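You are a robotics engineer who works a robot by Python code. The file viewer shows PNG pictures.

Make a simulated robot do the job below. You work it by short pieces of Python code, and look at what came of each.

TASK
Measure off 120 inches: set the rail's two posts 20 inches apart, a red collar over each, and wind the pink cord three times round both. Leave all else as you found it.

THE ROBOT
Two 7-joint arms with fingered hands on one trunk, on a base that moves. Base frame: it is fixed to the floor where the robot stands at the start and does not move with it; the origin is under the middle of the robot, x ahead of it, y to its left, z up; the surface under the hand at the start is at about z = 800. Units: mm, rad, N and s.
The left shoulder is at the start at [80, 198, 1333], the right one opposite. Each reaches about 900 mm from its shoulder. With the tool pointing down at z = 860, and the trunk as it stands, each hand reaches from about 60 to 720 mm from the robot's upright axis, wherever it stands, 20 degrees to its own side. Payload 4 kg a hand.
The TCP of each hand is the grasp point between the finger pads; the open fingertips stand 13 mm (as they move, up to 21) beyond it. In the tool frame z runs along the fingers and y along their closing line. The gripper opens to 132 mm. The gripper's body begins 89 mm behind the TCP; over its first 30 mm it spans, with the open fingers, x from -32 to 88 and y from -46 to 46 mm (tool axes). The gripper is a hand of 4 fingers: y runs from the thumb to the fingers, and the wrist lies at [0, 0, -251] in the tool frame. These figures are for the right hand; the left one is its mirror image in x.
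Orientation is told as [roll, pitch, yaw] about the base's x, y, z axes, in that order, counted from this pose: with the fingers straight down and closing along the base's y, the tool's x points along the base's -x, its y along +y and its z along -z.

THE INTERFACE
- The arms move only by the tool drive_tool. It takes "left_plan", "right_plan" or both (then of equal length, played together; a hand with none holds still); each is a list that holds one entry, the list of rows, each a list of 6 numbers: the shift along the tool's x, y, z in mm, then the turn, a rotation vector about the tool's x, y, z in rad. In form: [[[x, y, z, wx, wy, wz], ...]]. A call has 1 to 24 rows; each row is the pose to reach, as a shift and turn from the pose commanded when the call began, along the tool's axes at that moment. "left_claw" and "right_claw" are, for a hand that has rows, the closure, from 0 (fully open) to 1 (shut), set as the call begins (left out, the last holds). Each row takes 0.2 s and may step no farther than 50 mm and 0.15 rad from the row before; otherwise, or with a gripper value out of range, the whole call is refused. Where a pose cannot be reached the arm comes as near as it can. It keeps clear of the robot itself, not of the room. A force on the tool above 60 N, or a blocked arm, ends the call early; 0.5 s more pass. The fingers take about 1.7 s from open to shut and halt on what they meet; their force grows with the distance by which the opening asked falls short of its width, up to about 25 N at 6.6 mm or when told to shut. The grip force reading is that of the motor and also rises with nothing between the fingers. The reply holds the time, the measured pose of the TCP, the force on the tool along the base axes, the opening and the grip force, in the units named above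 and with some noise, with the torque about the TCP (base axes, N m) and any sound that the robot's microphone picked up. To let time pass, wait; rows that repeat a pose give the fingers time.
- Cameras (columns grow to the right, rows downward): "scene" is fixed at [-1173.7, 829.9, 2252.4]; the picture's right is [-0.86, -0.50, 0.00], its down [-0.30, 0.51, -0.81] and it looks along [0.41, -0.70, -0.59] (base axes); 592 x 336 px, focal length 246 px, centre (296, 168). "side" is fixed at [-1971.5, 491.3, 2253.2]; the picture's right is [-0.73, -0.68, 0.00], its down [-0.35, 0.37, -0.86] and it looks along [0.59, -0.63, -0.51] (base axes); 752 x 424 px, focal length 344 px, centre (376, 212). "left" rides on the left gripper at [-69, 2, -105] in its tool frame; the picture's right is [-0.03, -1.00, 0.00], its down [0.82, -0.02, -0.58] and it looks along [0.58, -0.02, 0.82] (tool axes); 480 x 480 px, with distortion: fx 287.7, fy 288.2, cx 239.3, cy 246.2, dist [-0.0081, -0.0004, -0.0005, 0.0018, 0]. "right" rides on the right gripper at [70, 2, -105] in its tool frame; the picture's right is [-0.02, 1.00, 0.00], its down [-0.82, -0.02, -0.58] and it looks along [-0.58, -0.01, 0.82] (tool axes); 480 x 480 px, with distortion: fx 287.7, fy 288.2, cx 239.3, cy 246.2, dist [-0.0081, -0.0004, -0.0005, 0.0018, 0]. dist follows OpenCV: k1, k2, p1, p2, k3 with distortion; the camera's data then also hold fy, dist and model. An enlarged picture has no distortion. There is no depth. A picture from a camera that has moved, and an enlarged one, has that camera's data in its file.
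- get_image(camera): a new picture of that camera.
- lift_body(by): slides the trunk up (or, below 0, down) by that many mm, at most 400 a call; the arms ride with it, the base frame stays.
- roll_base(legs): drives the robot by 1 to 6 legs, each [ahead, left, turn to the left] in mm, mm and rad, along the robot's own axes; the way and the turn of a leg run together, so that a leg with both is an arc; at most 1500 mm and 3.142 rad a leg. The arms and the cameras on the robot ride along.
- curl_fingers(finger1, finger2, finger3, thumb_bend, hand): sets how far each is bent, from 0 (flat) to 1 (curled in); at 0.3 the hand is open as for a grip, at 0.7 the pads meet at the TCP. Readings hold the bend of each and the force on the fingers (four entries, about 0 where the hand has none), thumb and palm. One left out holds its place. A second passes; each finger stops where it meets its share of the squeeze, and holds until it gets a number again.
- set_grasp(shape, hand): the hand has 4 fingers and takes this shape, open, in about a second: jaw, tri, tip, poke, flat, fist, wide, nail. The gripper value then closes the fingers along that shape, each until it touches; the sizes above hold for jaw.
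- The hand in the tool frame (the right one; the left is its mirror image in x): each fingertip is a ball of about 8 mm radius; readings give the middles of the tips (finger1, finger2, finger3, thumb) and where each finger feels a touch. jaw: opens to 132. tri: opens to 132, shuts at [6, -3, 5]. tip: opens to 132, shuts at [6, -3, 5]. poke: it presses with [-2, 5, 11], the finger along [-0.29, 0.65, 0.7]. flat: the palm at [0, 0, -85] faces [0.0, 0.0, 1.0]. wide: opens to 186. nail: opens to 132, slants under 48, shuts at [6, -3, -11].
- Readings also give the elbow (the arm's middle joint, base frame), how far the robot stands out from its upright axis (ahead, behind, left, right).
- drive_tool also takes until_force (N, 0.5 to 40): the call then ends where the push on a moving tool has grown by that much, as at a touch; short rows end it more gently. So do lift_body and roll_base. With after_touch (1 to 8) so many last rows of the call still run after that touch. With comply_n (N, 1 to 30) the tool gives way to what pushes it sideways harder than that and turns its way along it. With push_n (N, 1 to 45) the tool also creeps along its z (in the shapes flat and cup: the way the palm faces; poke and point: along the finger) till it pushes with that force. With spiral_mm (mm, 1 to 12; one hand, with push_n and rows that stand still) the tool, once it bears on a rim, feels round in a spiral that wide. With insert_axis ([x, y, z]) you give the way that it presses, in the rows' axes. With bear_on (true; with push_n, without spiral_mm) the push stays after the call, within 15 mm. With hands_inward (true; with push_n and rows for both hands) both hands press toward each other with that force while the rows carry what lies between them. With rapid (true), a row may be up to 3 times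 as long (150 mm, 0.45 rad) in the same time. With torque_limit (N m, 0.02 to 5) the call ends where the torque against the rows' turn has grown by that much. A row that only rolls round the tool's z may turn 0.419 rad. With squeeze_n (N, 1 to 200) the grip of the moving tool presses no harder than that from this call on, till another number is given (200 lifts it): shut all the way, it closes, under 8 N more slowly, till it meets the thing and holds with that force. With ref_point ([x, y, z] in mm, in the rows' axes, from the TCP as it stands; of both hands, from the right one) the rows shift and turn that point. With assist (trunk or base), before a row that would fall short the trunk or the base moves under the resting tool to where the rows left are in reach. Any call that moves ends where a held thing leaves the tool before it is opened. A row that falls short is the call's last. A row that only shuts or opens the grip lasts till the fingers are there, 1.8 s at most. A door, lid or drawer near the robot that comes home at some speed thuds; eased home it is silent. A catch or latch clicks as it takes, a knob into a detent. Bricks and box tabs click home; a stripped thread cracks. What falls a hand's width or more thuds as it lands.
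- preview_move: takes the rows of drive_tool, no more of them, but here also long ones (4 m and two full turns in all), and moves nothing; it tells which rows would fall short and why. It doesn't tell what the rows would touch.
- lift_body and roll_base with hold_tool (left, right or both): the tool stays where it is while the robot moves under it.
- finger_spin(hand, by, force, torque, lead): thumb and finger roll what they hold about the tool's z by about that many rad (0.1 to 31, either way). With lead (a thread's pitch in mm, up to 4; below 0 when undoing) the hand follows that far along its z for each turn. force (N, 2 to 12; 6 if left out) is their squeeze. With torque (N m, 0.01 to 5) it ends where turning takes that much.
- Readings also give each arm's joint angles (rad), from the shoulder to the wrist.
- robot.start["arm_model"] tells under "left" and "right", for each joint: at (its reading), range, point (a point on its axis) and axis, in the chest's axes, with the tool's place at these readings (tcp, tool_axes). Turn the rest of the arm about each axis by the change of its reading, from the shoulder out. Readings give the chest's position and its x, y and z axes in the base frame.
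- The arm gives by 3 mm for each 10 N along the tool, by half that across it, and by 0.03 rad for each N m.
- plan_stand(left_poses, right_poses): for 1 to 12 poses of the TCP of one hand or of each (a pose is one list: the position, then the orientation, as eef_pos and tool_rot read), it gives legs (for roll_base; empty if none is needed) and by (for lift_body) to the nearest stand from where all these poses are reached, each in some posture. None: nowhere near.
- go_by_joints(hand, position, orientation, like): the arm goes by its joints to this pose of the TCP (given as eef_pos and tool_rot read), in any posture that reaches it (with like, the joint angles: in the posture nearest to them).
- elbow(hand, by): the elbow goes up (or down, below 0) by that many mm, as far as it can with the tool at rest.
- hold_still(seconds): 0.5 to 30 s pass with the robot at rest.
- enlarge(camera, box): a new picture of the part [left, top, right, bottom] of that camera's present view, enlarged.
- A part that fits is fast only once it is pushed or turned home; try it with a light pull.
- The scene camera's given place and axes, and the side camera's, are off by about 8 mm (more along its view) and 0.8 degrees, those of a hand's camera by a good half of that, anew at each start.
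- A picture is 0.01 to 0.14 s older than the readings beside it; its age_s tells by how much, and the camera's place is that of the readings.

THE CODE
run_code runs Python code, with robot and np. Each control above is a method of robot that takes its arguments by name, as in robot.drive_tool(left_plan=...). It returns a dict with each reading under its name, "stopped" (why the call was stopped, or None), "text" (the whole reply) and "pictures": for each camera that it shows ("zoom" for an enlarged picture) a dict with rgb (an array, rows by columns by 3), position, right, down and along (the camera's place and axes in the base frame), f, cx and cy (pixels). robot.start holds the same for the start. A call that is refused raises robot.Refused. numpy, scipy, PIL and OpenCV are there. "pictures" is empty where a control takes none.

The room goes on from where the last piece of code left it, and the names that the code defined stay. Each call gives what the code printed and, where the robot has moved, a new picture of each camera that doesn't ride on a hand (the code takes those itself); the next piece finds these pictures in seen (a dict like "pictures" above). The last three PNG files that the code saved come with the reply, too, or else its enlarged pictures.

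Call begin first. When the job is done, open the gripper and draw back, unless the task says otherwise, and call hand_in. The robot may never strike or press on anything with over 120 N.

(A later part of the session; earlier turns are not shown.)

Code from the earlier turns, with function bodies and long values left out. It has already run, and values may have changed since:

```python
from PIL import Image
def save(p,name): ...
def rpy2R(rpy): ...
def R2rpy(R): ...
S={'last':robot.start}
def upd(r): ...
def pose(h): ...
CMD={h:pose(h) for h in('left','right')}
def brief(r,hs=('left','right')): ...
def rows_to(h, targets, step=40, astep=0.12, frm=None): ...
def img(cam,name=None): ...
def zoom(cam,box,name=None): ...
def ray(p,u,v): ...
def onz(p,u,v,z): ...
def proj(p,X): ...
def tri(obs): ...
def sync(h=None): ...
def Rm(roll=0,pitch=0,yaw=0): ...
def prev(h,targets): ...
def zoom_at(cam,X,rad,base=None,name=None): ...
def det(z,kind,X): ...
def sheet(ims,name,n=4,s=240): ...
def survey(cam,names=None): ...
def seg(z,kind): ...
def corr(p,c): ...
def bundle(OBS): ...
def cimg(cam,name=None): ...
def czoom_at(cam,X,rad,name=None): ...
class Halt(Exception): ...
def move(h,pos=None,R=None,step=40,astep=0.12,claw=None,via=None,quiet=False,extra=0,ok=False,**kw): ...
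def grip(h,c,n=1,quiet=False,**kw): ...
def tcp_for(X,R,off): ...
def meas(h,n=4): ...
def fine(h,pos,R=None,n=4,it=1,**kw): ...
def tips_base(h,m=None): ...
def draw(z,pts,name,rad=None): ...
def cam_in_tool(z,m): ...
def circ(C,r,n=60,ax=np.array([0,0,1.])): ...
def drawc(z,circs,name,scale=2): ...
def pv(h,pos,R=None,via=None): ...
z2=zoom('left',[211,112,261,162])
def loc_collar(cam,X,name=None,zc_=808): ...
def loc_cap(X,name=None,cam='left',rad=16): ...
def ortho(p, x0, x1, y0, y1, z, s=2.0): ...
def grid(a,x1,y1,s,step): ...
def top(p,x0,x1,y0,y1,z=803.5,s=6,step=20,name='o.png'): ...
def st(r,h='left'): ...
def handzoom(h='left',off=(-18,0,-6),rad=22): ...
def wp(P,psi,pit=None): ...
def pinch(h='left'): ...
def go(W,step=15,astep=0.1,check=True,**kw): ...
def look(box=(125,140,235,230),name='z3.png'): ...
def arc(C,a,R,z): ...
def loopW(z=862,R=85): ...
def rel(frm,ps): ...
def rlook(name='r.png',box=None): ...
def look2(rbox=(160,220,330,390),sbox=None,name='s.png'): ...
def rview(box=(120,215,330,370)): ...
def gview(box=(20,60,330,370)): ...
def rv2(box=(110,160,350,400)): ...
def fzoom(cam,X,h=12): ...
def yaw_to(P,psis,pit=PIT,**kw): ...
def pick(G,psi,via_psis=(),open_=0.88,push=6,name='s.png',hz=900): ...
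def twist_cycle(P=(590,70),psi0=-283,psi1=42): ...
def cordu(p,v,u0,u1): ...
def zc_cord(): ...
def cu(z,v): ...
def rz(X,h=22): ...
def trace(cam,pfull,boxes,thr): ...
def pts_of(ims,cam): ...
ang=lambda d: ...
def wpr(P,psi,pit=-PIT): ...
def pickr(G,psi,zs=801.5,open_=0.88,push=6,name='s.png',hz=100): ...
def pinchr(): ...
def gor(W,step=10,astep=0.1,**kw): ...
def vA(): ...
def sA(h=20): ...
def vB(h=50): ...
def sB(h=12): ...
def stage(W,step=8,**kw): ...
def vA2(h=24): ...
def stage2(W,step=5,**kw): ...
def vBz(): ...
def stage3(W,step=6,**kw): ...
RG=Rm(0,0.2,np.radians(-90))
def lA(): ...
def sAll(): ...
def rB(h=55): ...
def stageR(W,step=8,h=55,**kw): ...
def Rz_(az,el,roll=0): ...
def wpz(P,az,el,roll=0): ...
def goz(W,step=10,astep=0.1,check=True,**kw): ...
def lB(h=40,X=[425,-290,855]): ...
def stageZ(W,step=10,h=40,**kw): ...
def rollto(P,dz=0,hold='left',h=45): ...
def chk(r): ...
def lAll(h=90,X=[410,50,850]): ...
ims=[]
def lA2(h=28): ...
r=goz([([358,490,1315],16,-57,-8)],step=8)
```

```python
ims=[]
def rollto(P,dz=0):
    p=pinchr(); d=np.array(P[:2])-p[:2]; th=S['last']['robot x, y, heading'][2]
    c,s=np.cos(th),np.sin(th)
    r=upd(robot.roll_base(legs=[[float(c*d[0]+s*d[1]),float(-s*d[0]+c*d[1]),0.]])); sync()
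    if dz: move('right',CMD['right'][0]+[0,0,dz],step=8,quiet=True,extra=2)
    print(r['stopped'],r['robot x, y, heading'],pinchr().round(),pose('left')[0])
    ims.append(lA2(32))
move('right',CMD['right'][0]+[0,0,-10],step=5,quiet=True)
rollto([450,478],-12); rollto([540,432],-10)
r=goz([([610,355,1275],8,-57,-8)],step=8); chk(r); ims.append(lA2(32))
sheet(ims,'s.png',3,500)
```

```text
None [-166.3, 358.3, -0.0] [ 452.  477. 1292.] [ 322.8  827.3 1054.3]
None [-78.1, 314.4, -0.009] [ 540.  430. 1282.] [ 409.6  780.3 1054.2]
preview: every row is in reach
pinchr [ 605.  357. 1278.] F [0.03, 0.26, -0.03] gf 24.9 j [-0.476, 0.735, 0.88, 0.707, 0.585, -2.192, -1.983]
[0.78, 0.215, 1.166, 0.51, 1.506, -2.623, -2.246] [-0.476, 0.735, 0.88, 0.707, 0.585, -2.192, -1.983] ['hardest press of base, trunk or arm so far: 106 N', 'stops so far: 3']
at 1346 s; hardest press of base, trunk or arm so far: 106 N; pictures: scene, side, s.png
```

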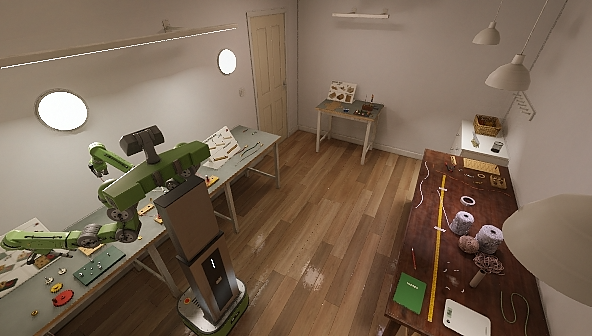

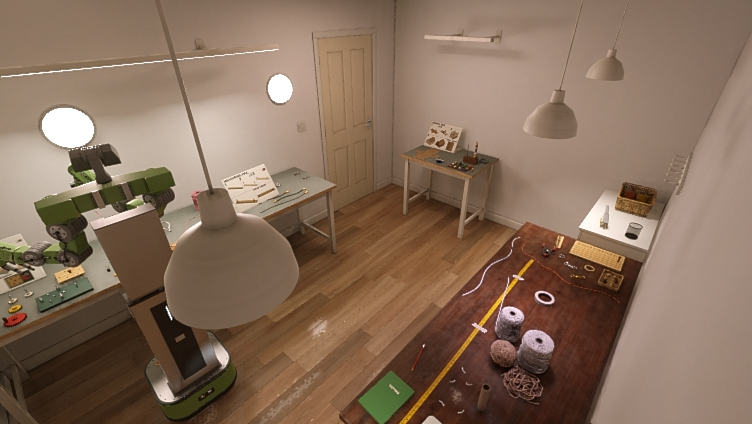

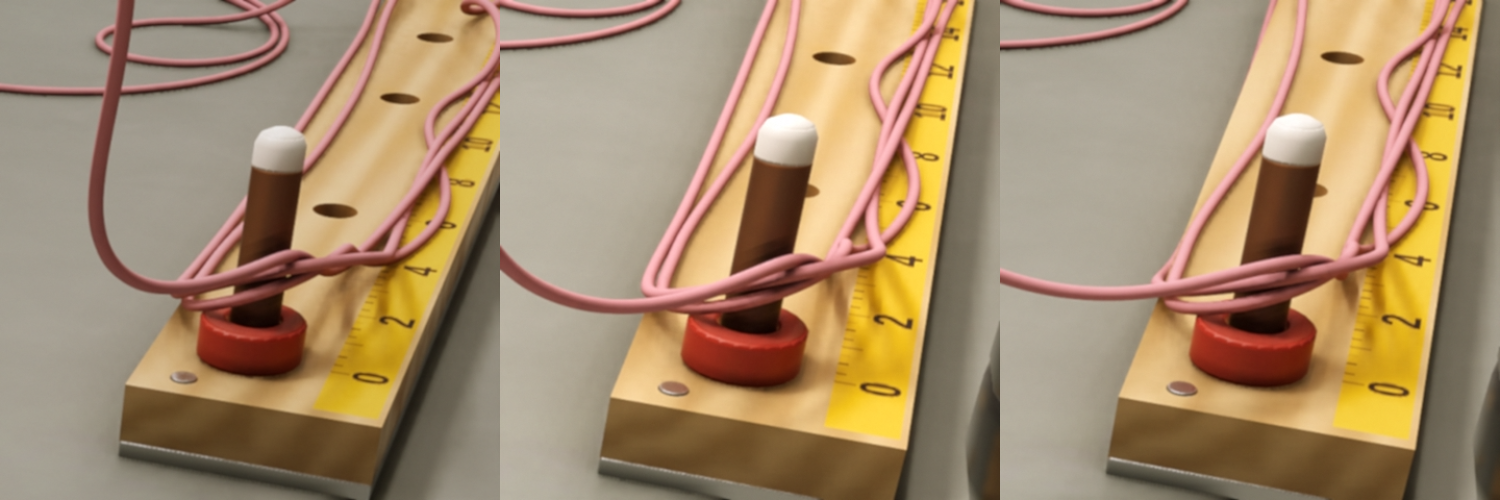

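```python
ims=[]
r=goz([([640,245,1268],0,-57,-8)],step=8); chk(r); ims.append(lA2(36))
rollto([620,120],-8)
r=goz([([560,40,1248],-5,-60,-8),([495,-5,1225],-8,-62,-8)],step=8); chk(r); ims.append(lA2(45))
sheet(ims,'s.png',3,500)
```

```text
preview: every row is in reach
pinchr [ 635.  247. 1272.] F [0.01, 0.02, -0.23] gf 25.2 j [-0.293, 0.696, 0.906, 0.719, 0.609, -2.189, -2.019]
[0.78, 0.216, 1.166, 0.51, 1.506, -2.623, -2.246] [-0.293, 0.696, 0.906, 0.719, 0.609, -2.189, -2.019] ['hardest press of base, trunk or arm so far: 106 N', 'stops so far: 3']
None [-101.3, 183.6, -0.004] [ 620.  119. 1264.] [ 395.5  653.  1053.7]
preview: every row is in reach
pinchr [ 494.   -1. 1226.] F [-0.04, 0.01, -0.06] gf 24.7 j [-0.11, 0.019, 1.452, 0.96, 0.902, -2.548, -1.81]
[0.78, 0.22, 1.161, 0.51, 1.504, -2.621, -2.248] [-0.11, 0.019, 1.452, 0.96, 0.902, -2.548, -1.81] ['hardest press of base, trunk or arm so far: 106 N', 'stops so far: 3']
at 1362 s; hardest press of base, trunk or arm so far: 106 N; pictures: scene, side, s.png
```

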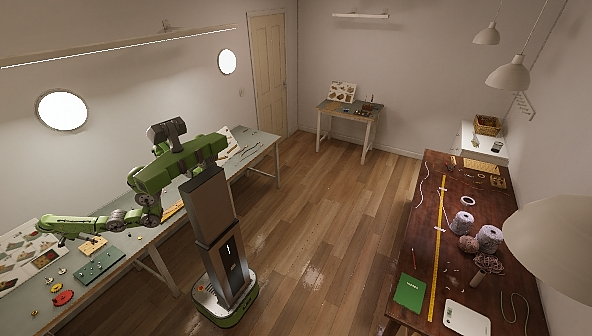

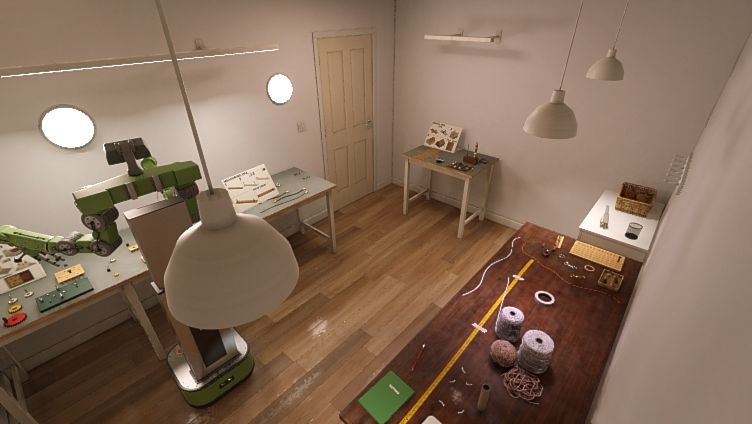

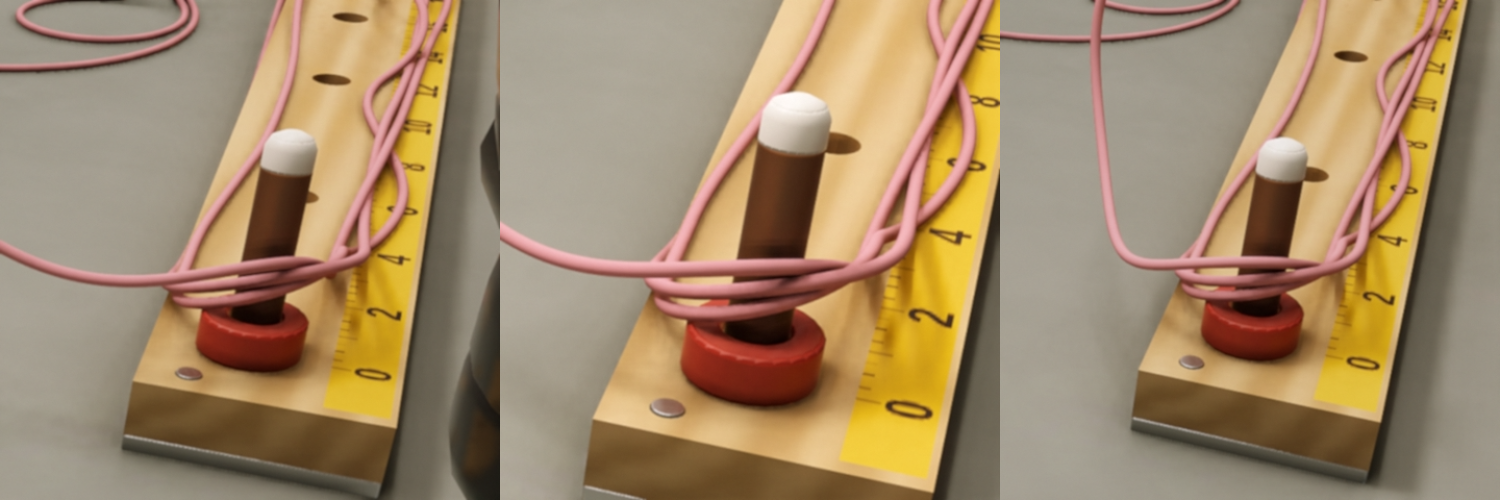

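```python
ims=[]
r=upd(robot.roll_base(legs=[[-10,-170,0]],hold_tool='right')); sync(); print(r['stopped'],r['robot x, y, heading'],pinchr(),pose('left')[0]); chk(r)
r=goz([([458,-50,1145],-8,-72,-5)],step=8); chk(r); ims.append(lAll(110,[430,60,860]))
r=upd(robot.roll_base(legs=[[0,-90,0]],hold_tool='both')); sync(); print(r['stopped'],r['robot x, y, heading'],pinchr(),pose('left')[0]); chk(r)
r=goz([([448,-110,1048],-5,-82,-5)],step=8); chk(r); ims.append(lAll(110,[430,60,860]))
r=gor([([448,-168,962],88,-0.15)],step=8); chk(r); ims.append(lAll(110,[430,60,860]))
sheet(ims,'s.png',3,520)
```

```text
None [-107.3, 18.7, -0.005] [ 495.452    0.596 1225.017] [ 386.6  484.6 1054. ]
[0.78, 0.22, 1.176, 0.499, 1.511, -2.63, -2.238] [-0.483, 0.295, 1.279, 0.768, 0.674, -2.48, -1.578] ['hardest press of base, trunk or arm so far: 106 N', 'stops so far: 3']
preview: every row is in reach
pinchr [ 458.  -50. 1146.] F [0.04, 0.13, -0.29] gf 25.3 j [-0.368, 0.023, 1.393, 0.812, 0.848, -2.529, -1.621]
[0.778, 0.22, 1.175, 0.499, 1.511, -2.63, -2.238] [-0.368, 0.023, 1.393, 0.812, 0.848, -2.529, -1.621] ['hardest press of base, trunk or arm so far: 106 N', 'stops so far: 3']
None [-110.5, -70.7, -0.001] [ 458.427  -48.835 1146.142] [ 386.4  485.2 1054.7]
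[0.89, 0.63, 0.756, 0.422, 1.415, -2.543, -2.452] [-0.545, 0.213, 1.278, 0.675, 0.747, -2.459, -1.513] ['hardest press of base, trunk or arm so far: 106 N', 'stops so far: 3']
preview: every row is in reach
pinchr [ 446. -110. 1047.] F [-0.02, -0.12, -0.41] gf 25.3 j [-0.391, 0.068, 1.206, 0.719, 0.829, -2.382, -1.703]
[0.89, 0.63, 0.756, 0.422, 1.415, -2.543, -2.452] [-0.391, 0.068, 1.206, 0.719, 0.829, -2.382, -1.703] ['hardest press of base, trunk or arm so far: 106 N', 'stops so far: 3']
preview: every row is in reach
pinchr [ 447.375 -169.231  962.556] F [0.31, 0.06, -0.43] gf 25.3 j [-0.175, 0.045, 1.033, 0.749, 0.956, -2.246, -2.091]
[0.89, 0.63, 0.754, 0.422, 1.415, -2.543, -2.452] [-0.175, 0.045, 1.033, 0.749, 0.956, -2.246, -2.091] ['hardest press of base, trunk or arm so far: 106 N', 'stops so far: 3']
at 1379 s; hardest press of base, trunk or arm so far: 106 N; pictures: scene, side, s.png
```

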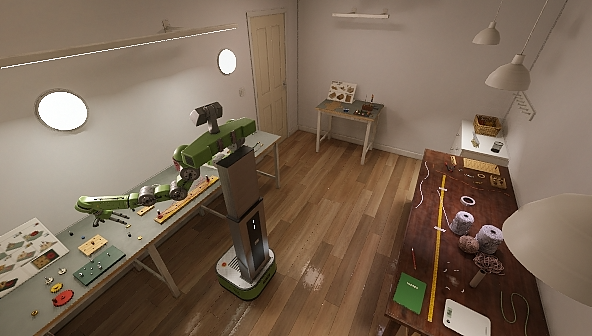

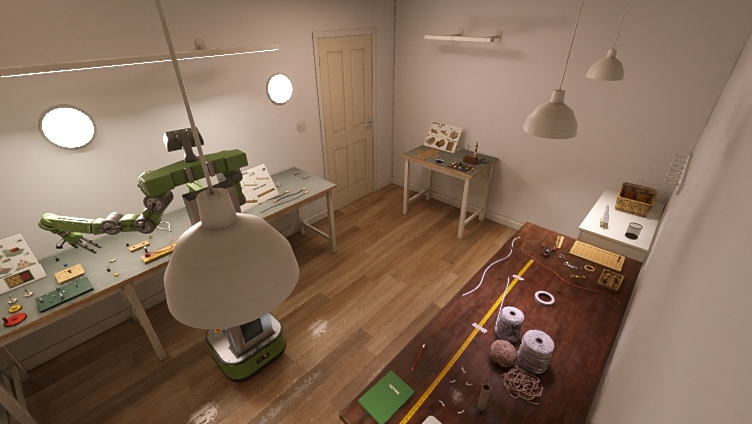

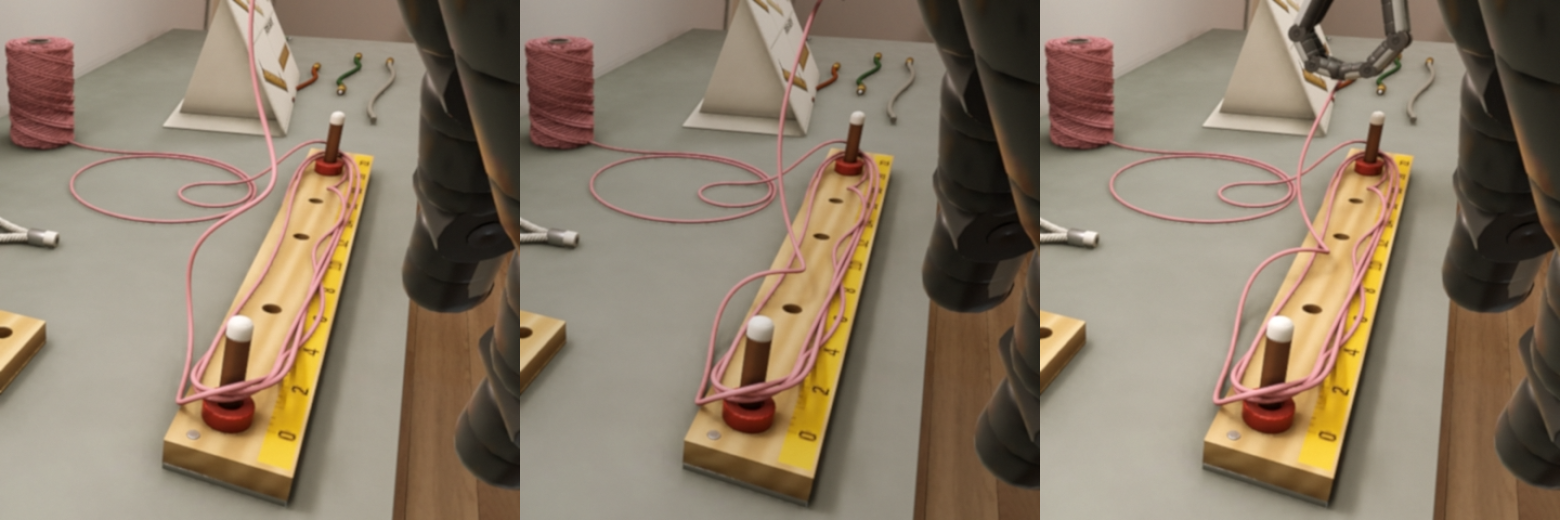

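```python
r=upd(robot.roll_base(legs=[[10,-230,0]],hold_tool='right')); sync(); print(r['stopped'],r['robot x, y, heading'],pinchr(),pose('left')[0]); chk(r)
for P,psi,pit in (([410,250,1030],-200,0.25),([410,220,1010],-145,0.2),([405,185,990],-90,0.2)):
    Rr=Rm(0,pit,np.radians(psi)); assert pv('left',P,Rr)
    r=move('left',P,Rr,step=20,quiet=True); chk(r)
zc=czoom_at('left',[404,200,845],90)
top(zc,330,490,100,290,z=850,s=4,step=10)
zoom('scene',(140,150,230,225),'c.png')
```

```text
None [-100.0, -302.8, -0.003] [ 446.975 -168.427  961.194] [ 395.   253.9 1054.2]
[0.89, 0.627, 0.759, 0.422, 1.417, -2.545, -2.45] [-0.597, 0.492, 0.714, 0.489, 0.759, -1.955, -1.862] ['hardest press of base, trunk or arm so far: 106 N', 'stops so far: 3']
preview: every row is in reach
[0.803, 0.312, 0.963, 0.632, 1.04, -2.246, -1.848] [-0.599, 0.494, 0.712, 0.489, 0.757, -1.955, -1.862] ['hardest press of base, trunk or arm so far: 106 N', 'stops so far: 3']
preview: every row is in reach
[0.66, 0.07, 1.166, 0.667, 0.721, -2.096, -0.895] [-0.599, 0.494, 0.712, 0.487, 0.757, -1.955, -1.862] ['hardest press of base, trunk or arm so far: 106 N', 'stops so far: 3']
preview: every row is in reach
[0.52, 0.026, 1.274, 0.503, 0.538, -2.094, 0.171] [-0.599, 0.494, 0.712, 0.487, 0.757, -1.955, -1.862] ['hardest press of base, trunk or arm so far: 106 N', 'stops so far: 3']
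at 1391 s; hardest press of base, trunk or arm so far: 106 N; pictures: scene, side, o.png, c.png
```

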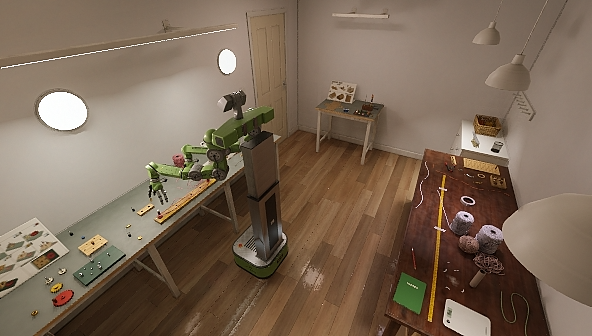

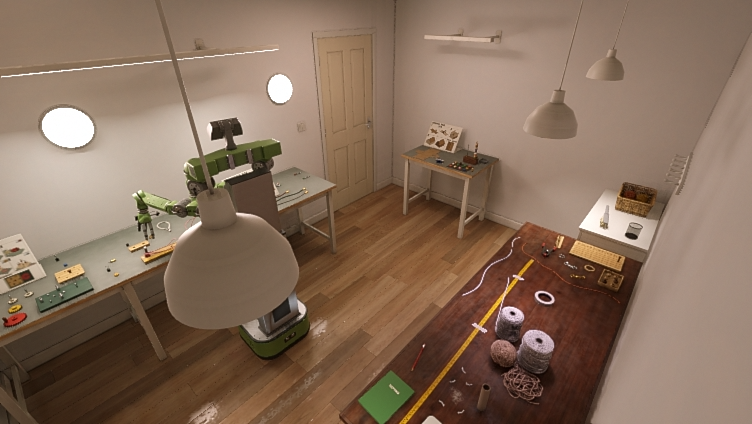

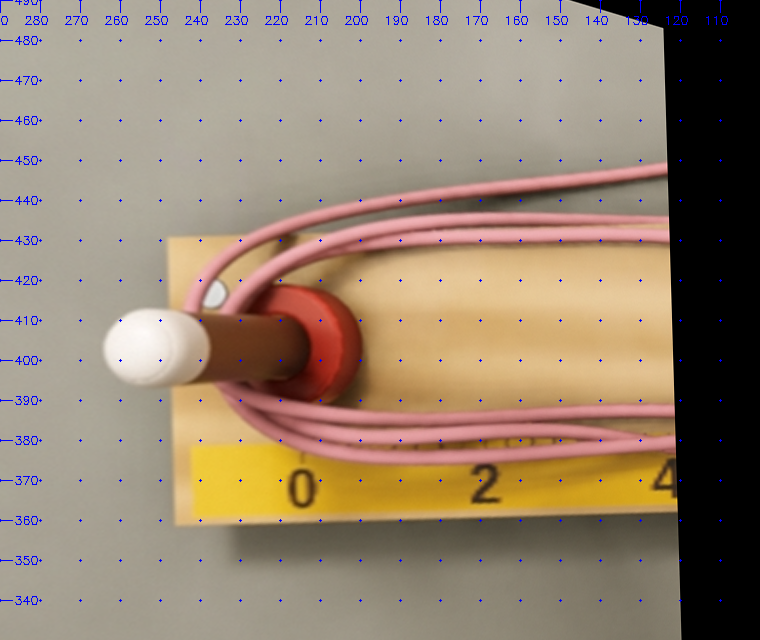

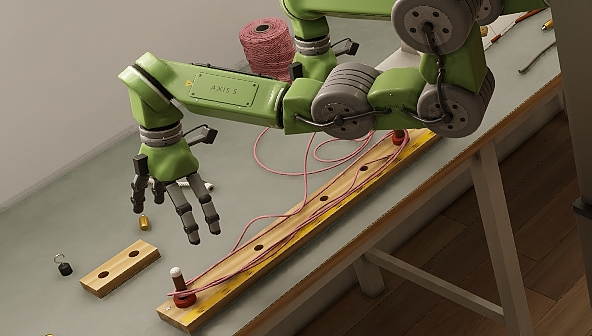

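```python
PG=np.array([403.5,187.,857])
move('left',PG+[0,-6,70],RG,claw=1.0,quiet=True,extra=8,squeeze_n=8)
r=move('left',PG+[0,-6,0],RG,step=6,until_force=3)
r=upd(robot.roll_base(legs=[[20,-160,0]],hold_tool='both')); sync(); print(r['stopped'],r['robot x, y, heading']); chk(r)
r=move('left',PG,RG,step=3,until_force=3)
r=upd(robot.elbow(hand='left',by=80)); chk(r)
ims=[];im2=[]
def stageR(W,step=6,**kw):
    r=gor(W,step=step,**kw); ims.append(sB(14)); im2.append(sA(10))
stageR([([475,-205,915],88,-0.25),([490,-235,898],88,-0.25)])
stageR([([492,-285,896],88,-0.25)])
stageR([([490,-325,896],88,-0.3)])
sheet(ims+im2,'s.png',3,480)
zoom('scene',(140,150,230,225),'c.png')
```

```text
t 1396.7 stopped None
  left pos [404.4, 179.9, 858.1] rot [-0.001, 0.201, -1.57] F [-0.4, 0.1, -0.9] T [0.04, -0.01, -0.01] w 0.0 gf 8.1
None [-84.7, -407.5, -0.007]
[0.707, 0.389, 0.696, 0.372, 0.311, -1.583, -0.204] [-0.757, 1.016, 0.216, 0.269, 0.609, -1.667, -1.862] ['hardest press of base, trunk or arm so far: 106 N', 'stops so far: 3']
t 1400.8 stopped None
  left pos [402.8, 188.1, 856.8] rot [-0.001, 0.201, -1.57] F [0.4, 0.2, 0.4] T [-0.02, 0.03, 0.02] w 0.0 gf 8.2
[0.717, 0.459, 0.738, 0.148, 0.251, -1.436, -0.253] [-0.756, 1.042, 0.108, 0.353, 0.611, -1.67, -1.861] ['hardest press of base, trunk or arm so far: 106 N', 'stops so far: 3']
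preview: every row is in reach
pinchr [ 488.174 -236.949  898.926] F [0.1, -0.11, 0.21] gf 24.9 j [-0.597, 0.88, 0.11, 0.457, 0.654, -1.545, -2.1]
preview: every row is in reach
pinchr [ 490.709 -286.253  897.573] F [-0.21, -0.07, 0.13] gf 25.4 j [-0.517, 0.66, 0.284, 0.606, 0.735, -1.7, -2.094]
preview: every row is in reach
pinchr [ 488.869 -326.643  898.377] F [0.02, -0.38, 0.23] gf 24.8 j [-0.438, 0.483, 0.401, 0.738, 0.82, -1.787, -2.121]
at 1412 s; hardest press of base, trunk or arm so far: 106 N; pictures: scene, side, s.png, c.png
```

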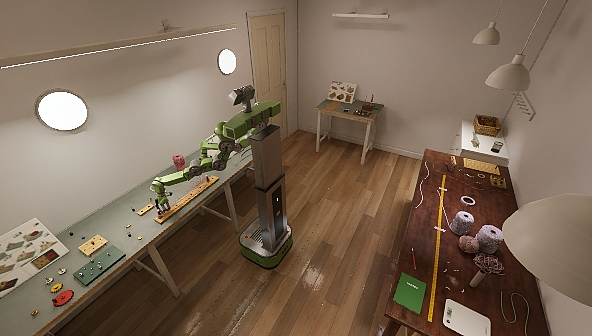

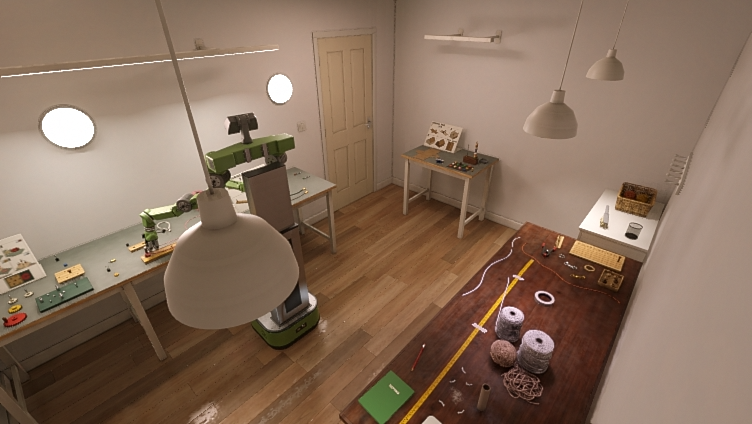

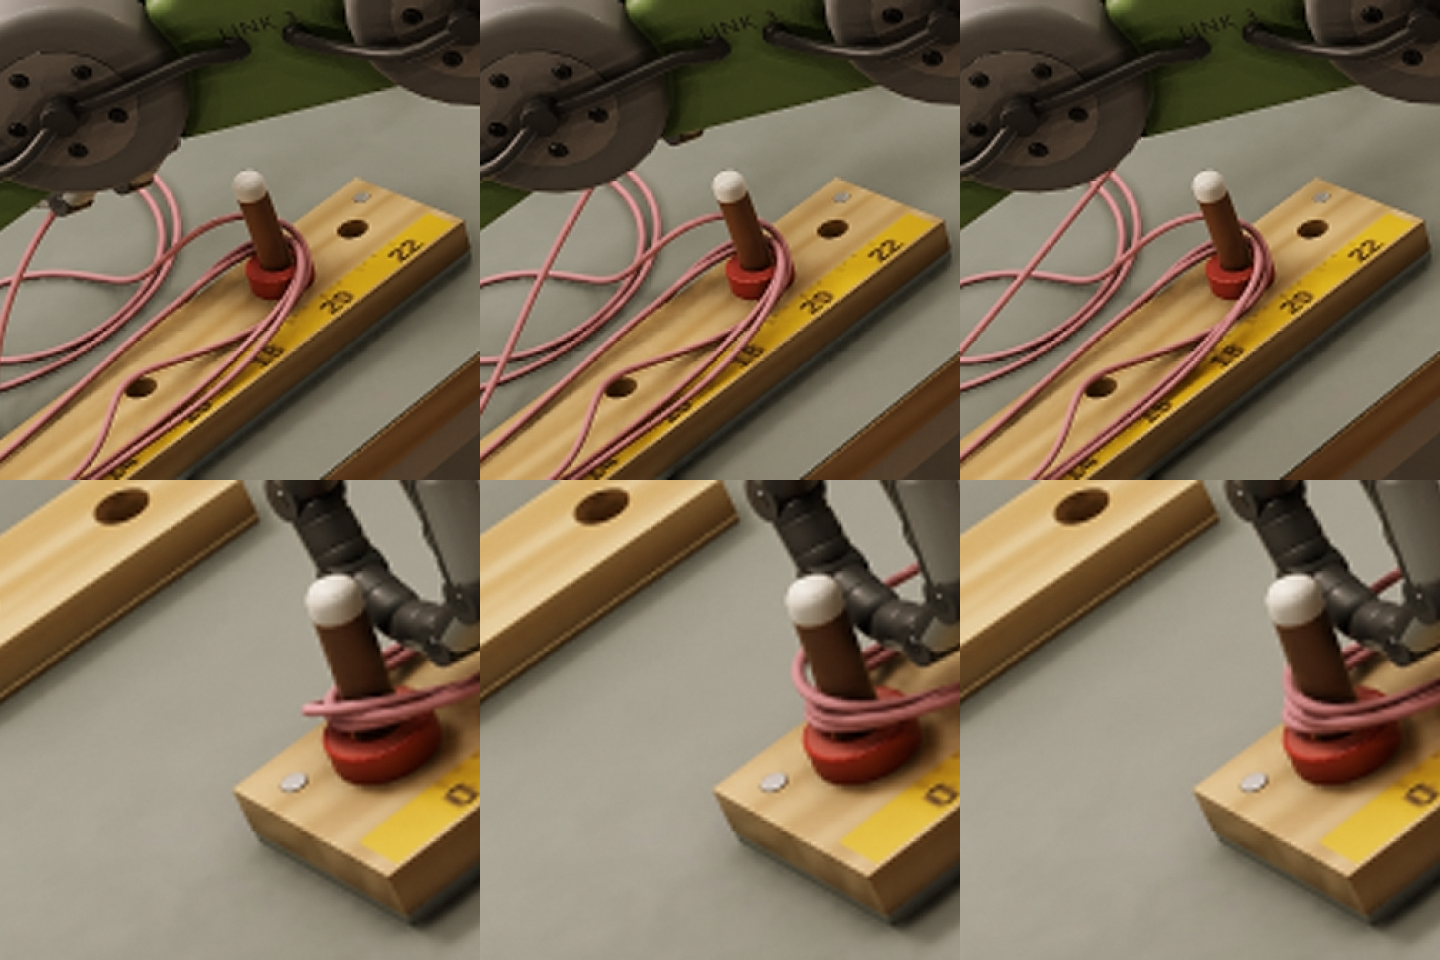

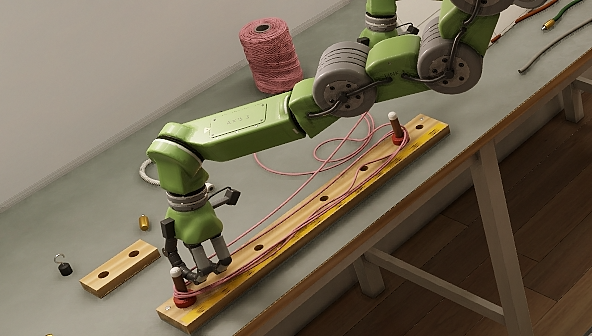

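```python
ims=[];im2=[]
stageR([([478,-370,898],88,-0.3)])
stageR([([462,-410,900],90,-0.3)])
sheet(ims+im2,'s.png',2,480)
zoom('scene',(145,160,225,225),'c.png')
rlook('r.png',(130,150,350,400))
```

```text
preview: every row is in reach
pinchr [ 477.669 -371.743  899.777] F [0.06, 0.76, -0.15] gf 25.0 j [-0.367, 0.326, 0.51, 0.853, 0.883, -1.901, -2.117]
preview: every row is in reach
pinchr [ 460.871 -409.754  902.001] F [-0.1, 0.56, -0.03] gf 24.9 j [-0.298, 0.197, 0.592, 0.942, 0.956, -2.009, -2.147]
at 1417 s; hardest press of base, trunk or arm so far: 106 N; pictures: scene, side, s.png, c.png, r.png
```

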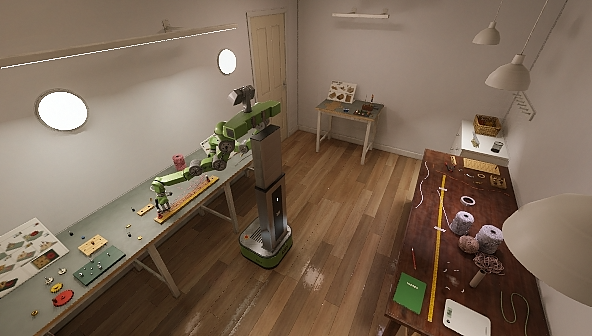

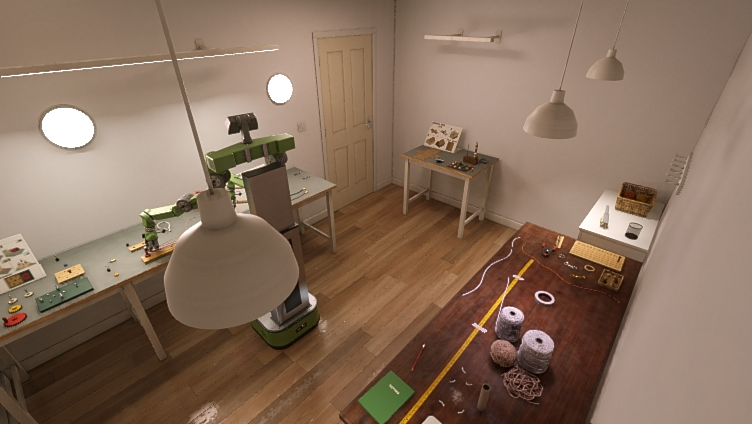

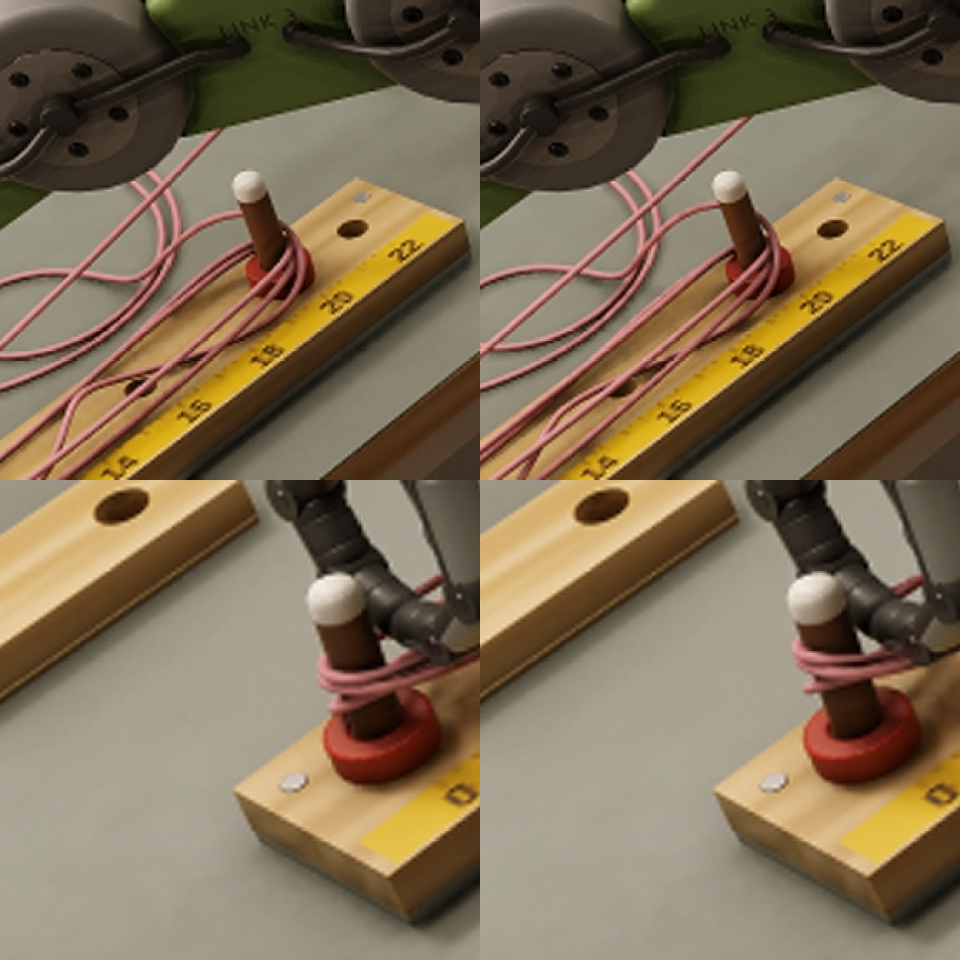

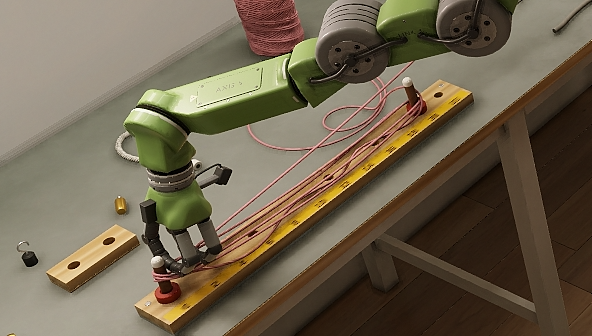

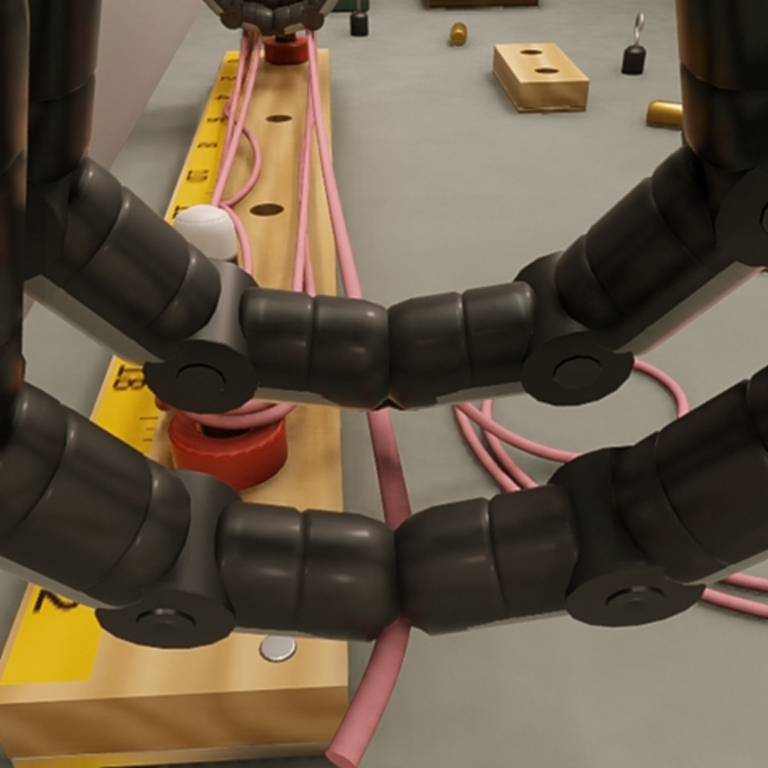

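```python
ims=[];im2=[]
r=move('left',PG+[0,0,-4],RG,step=2,until_force=2.5,ok=True,quiet=True)
stageR([([450,-395,872],92,-0.25)],step=4)
r=move('left',PG+[0,0,-8],RG,step=2,until_force=2.5,ok=True)
stageR([([444,-372,850],94,-0.22)],step=4)
stageR([([442,-356,840],95,-0.2)],step=3)
sheet(ims+im2,'s.png',3,480)
zoom('scene',(145,160,225,225),'c.png')
rlook('r.png',(130,100,350,350))
```

```text
preview: every row is in reach
pinchr [ 449.164 -396.153  873.53 ] F [0.32, 0.06, -0.32] gf 25.0 j [-0.36, 0.199, 0.55, 0.939, 0.871, -1.948, -2.171]
t 1421.0 stopped None
  left pos [403.6, 189.1, 849.4] rot [0.001, 0.201, -1.57] F [-0.4, -0.5, 0.5] T [0.0, 0.0, 0.01] w 0.0 gf 7.6
preview: every row is in reach
pinchr [ 443.388 -373.607  850.807] F [0.54, -0.13, -0.09] gf 25.3 j [-0.419, 0.253, 0.49, 0.887, 0.812, -1.881, -2.19]
preview: every row is in reach
pinchr [ 441.652 -358.061  841.55 ] F [0.33, -0.26, -0.24] gf 25.0 j [-0.459, 0.298, 0.449, 0.846, 0.766, -1.831, -2.201]
at 1425 s; hardest press of base, trunk or arm so far: 106 N; pictures: scene, side, s.png, c.png, r.png
```

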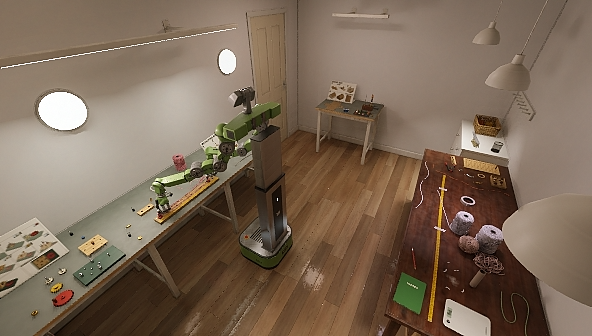

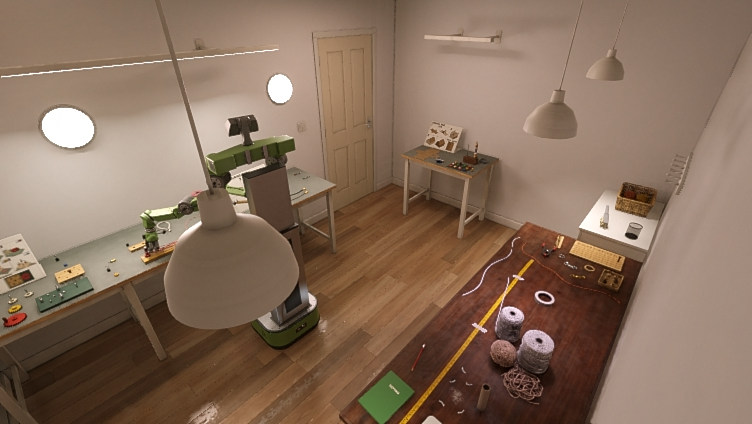

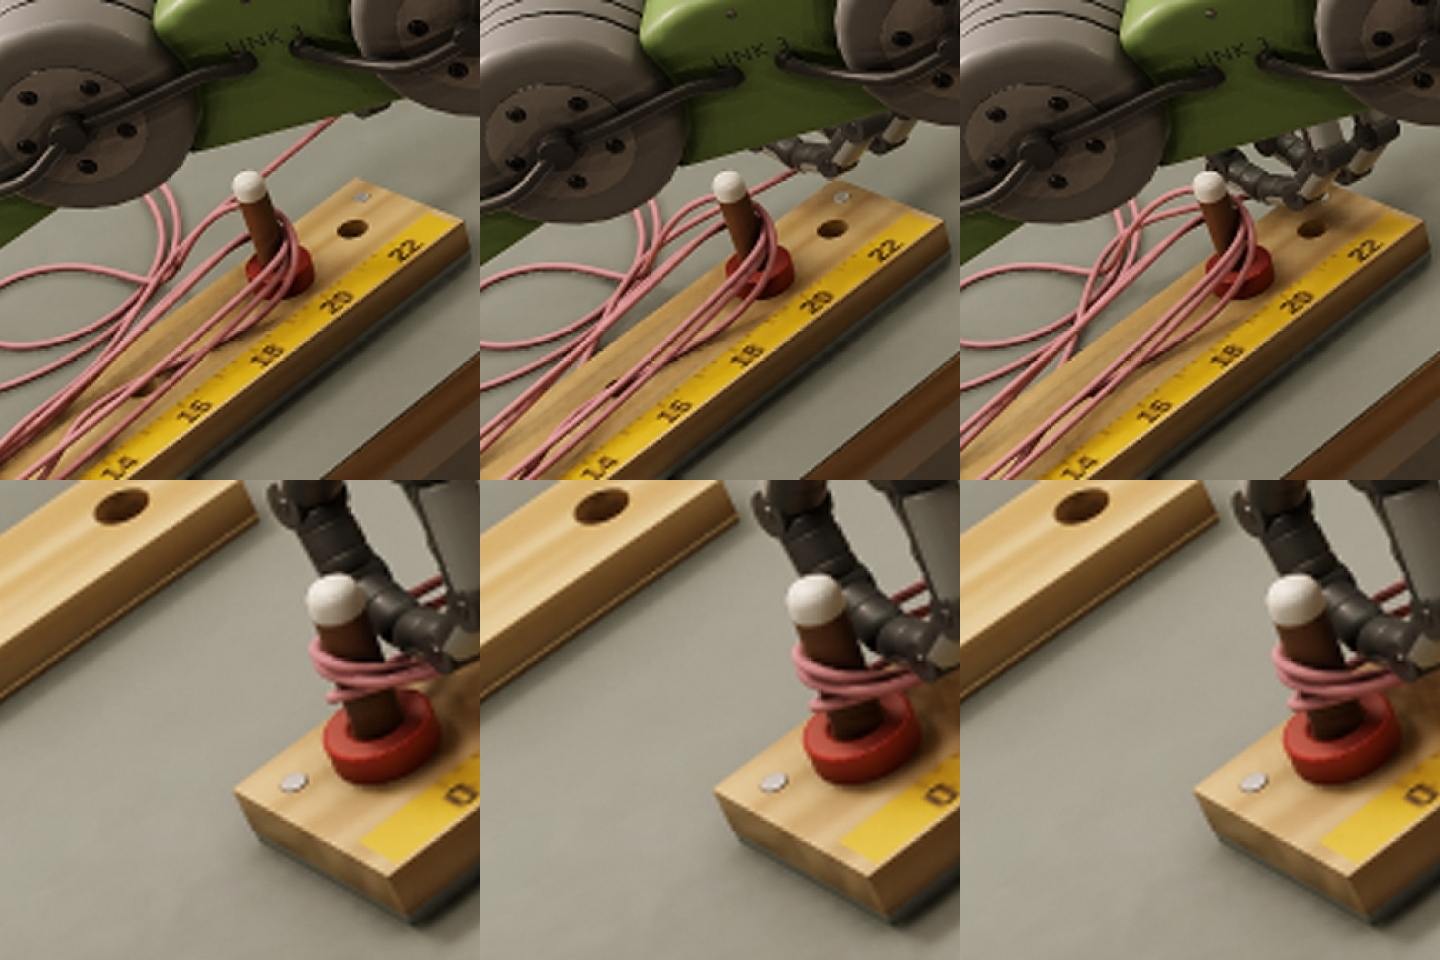

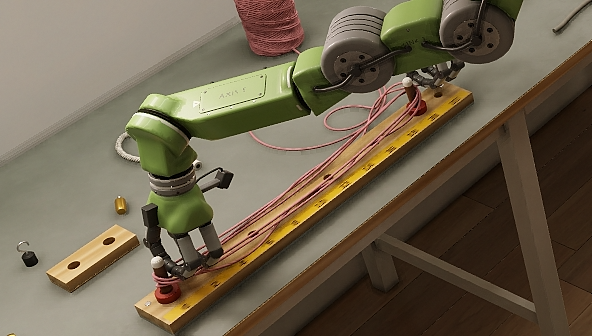

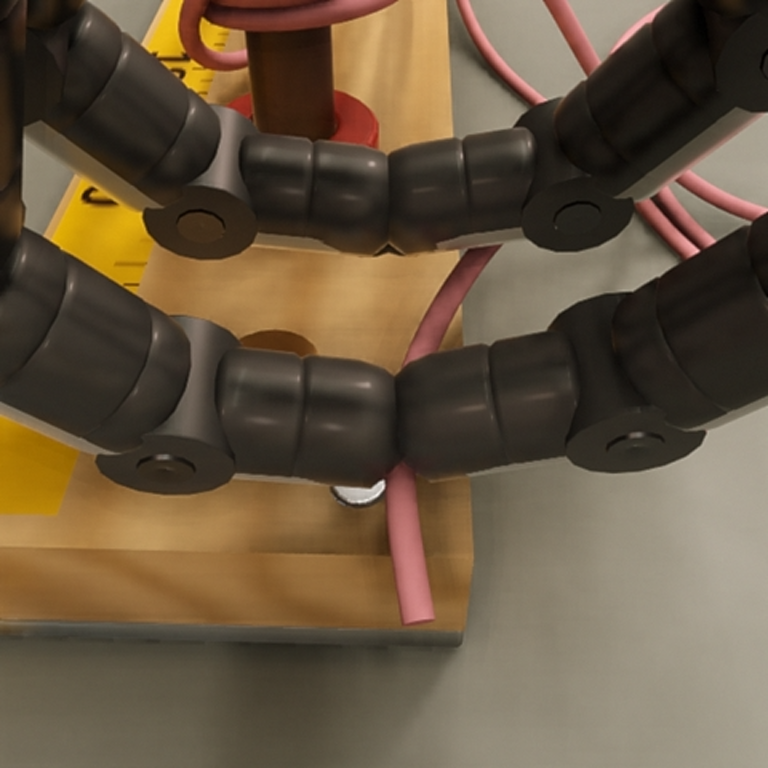

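```python
gor([([442,-356,834],95,-0.2)],step=3,until_force=2.5,ok=True)
grip('right',0.88,n=5,quiet=True); a=rv2((130,100,350,320))
move('right',CMD['right'][0]+[0,-8,22],step=5,quiet=True)
move('right',CMD['right'][0]+[-5,-45,70],step=12,quiet=True); b=sB(14)
Rh=Rm(0,-0.3,np.radians(85))
assert pv('right',[415,-480,950],Rh)
r=move('right',[415,-480,950],Rh,claw=0.0,step=15,quiet=True,extra=6); chk(r)
sheet([a,b,rB(70)],'s.png',3,520)
zoom('scene',(145,160,225,225),'c.png')
```

```text
preview: every row is in reach
pinchr [ 440.842 -356.962  834.55 ] F [0.33, 0.13, -0.16] gf 24.9 j [-0.459, 0.307, 0.431, 0.838, 0.756, -1.806, -2.217]
preview: every row is in reach
[0.717, 0.456, 0.707, 0.213, 0.267, -1.477, -0.244] [-0.133, -0.18, 0.963, 1.154, 1.175, -2.349, -1.957] ['hardest press of base, trunk or arm so far: 106 N', 'stops so far: 3']
at 1434 s; hardest press of base, trunk or arm so far: 106 N; pictures: scene, side, s.png, c.png
```

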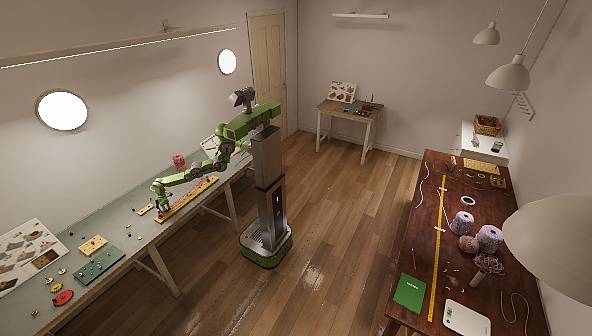

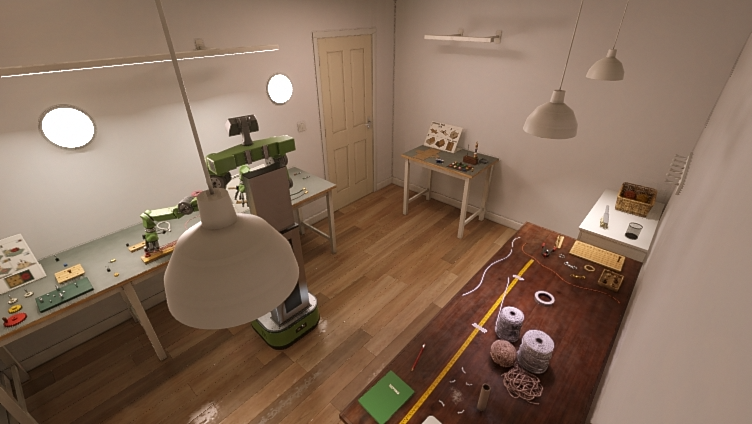

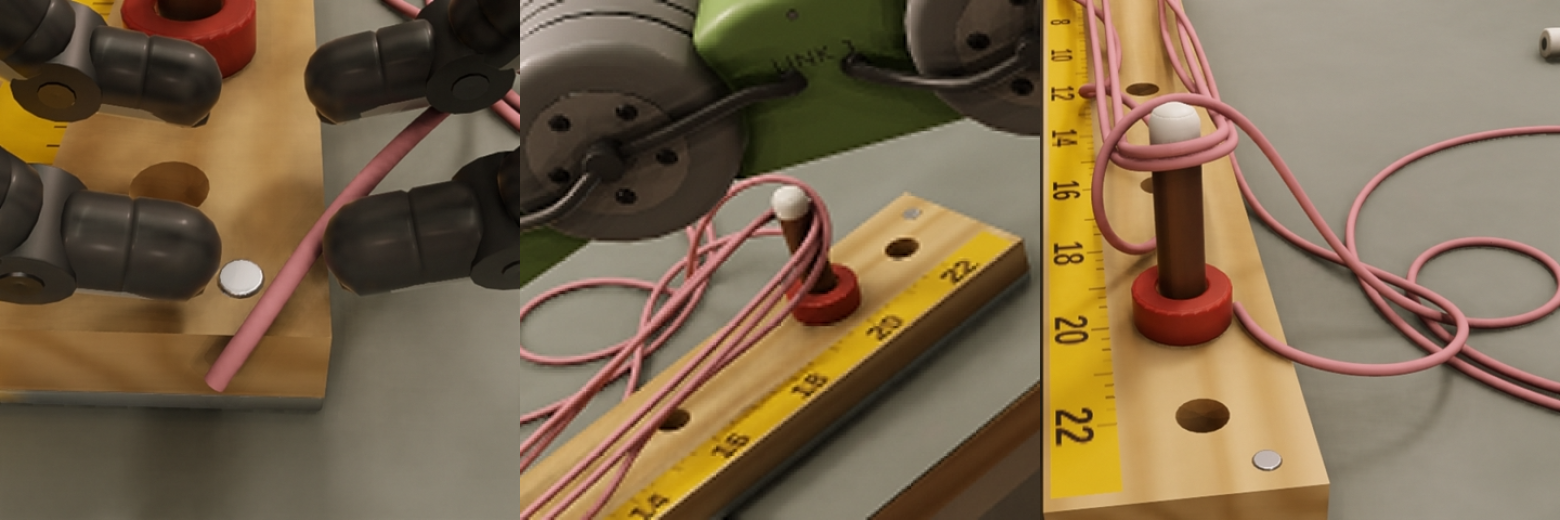

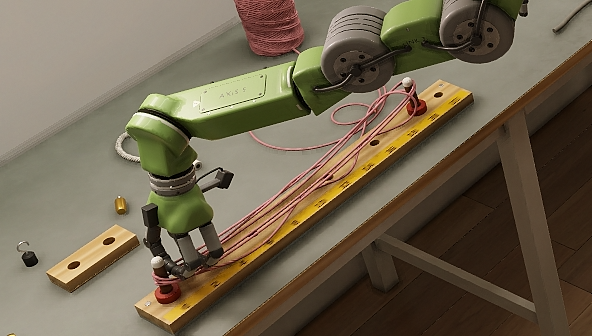

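```python
z1=czoom_at('right',[450,-270,850],95)
Image.fromarray(z1['rgb'][::-1,::-1]).resize((900,900),Image.BICUBIC).save('a.png')
Rt=Rm(0,0.45,np.radians(60))
P2=[430,-285,1000]
assert pv('right',P2,Rt)
r=move('right',P2,Rt,step=20,quiet=True,extra=2); chk(r)
z2=czoom_at('right',[500,-260,830],150); print(z2['position'])
top(z2,350,680,-400,-120,z=830,s=3.2)
z3=czoom_at('right',[425,-275,870],55); top(z3,375,475,-325,-225,z=890,s=7,step=10,name='b.png')
```

```text
preview: right hand would fall short: row 1 (row 1: the arm is stretched; short by 7.0 mm and 0.035 rad; the last pose is in reach with the trunk moved by -50.0 mm; with assist the robot looks for a place from which the rows are in reach)
Traceback (most recent call last):
  File "code192", line 5, in <module>
    assert pv('right',P2,Rt)
           ~~^^^^^^^^^^^^^^^
AssertionError
at 1434 s; hardest press of base, trunk or arm so far: 106 N; pictures: scene, side, a.png
```

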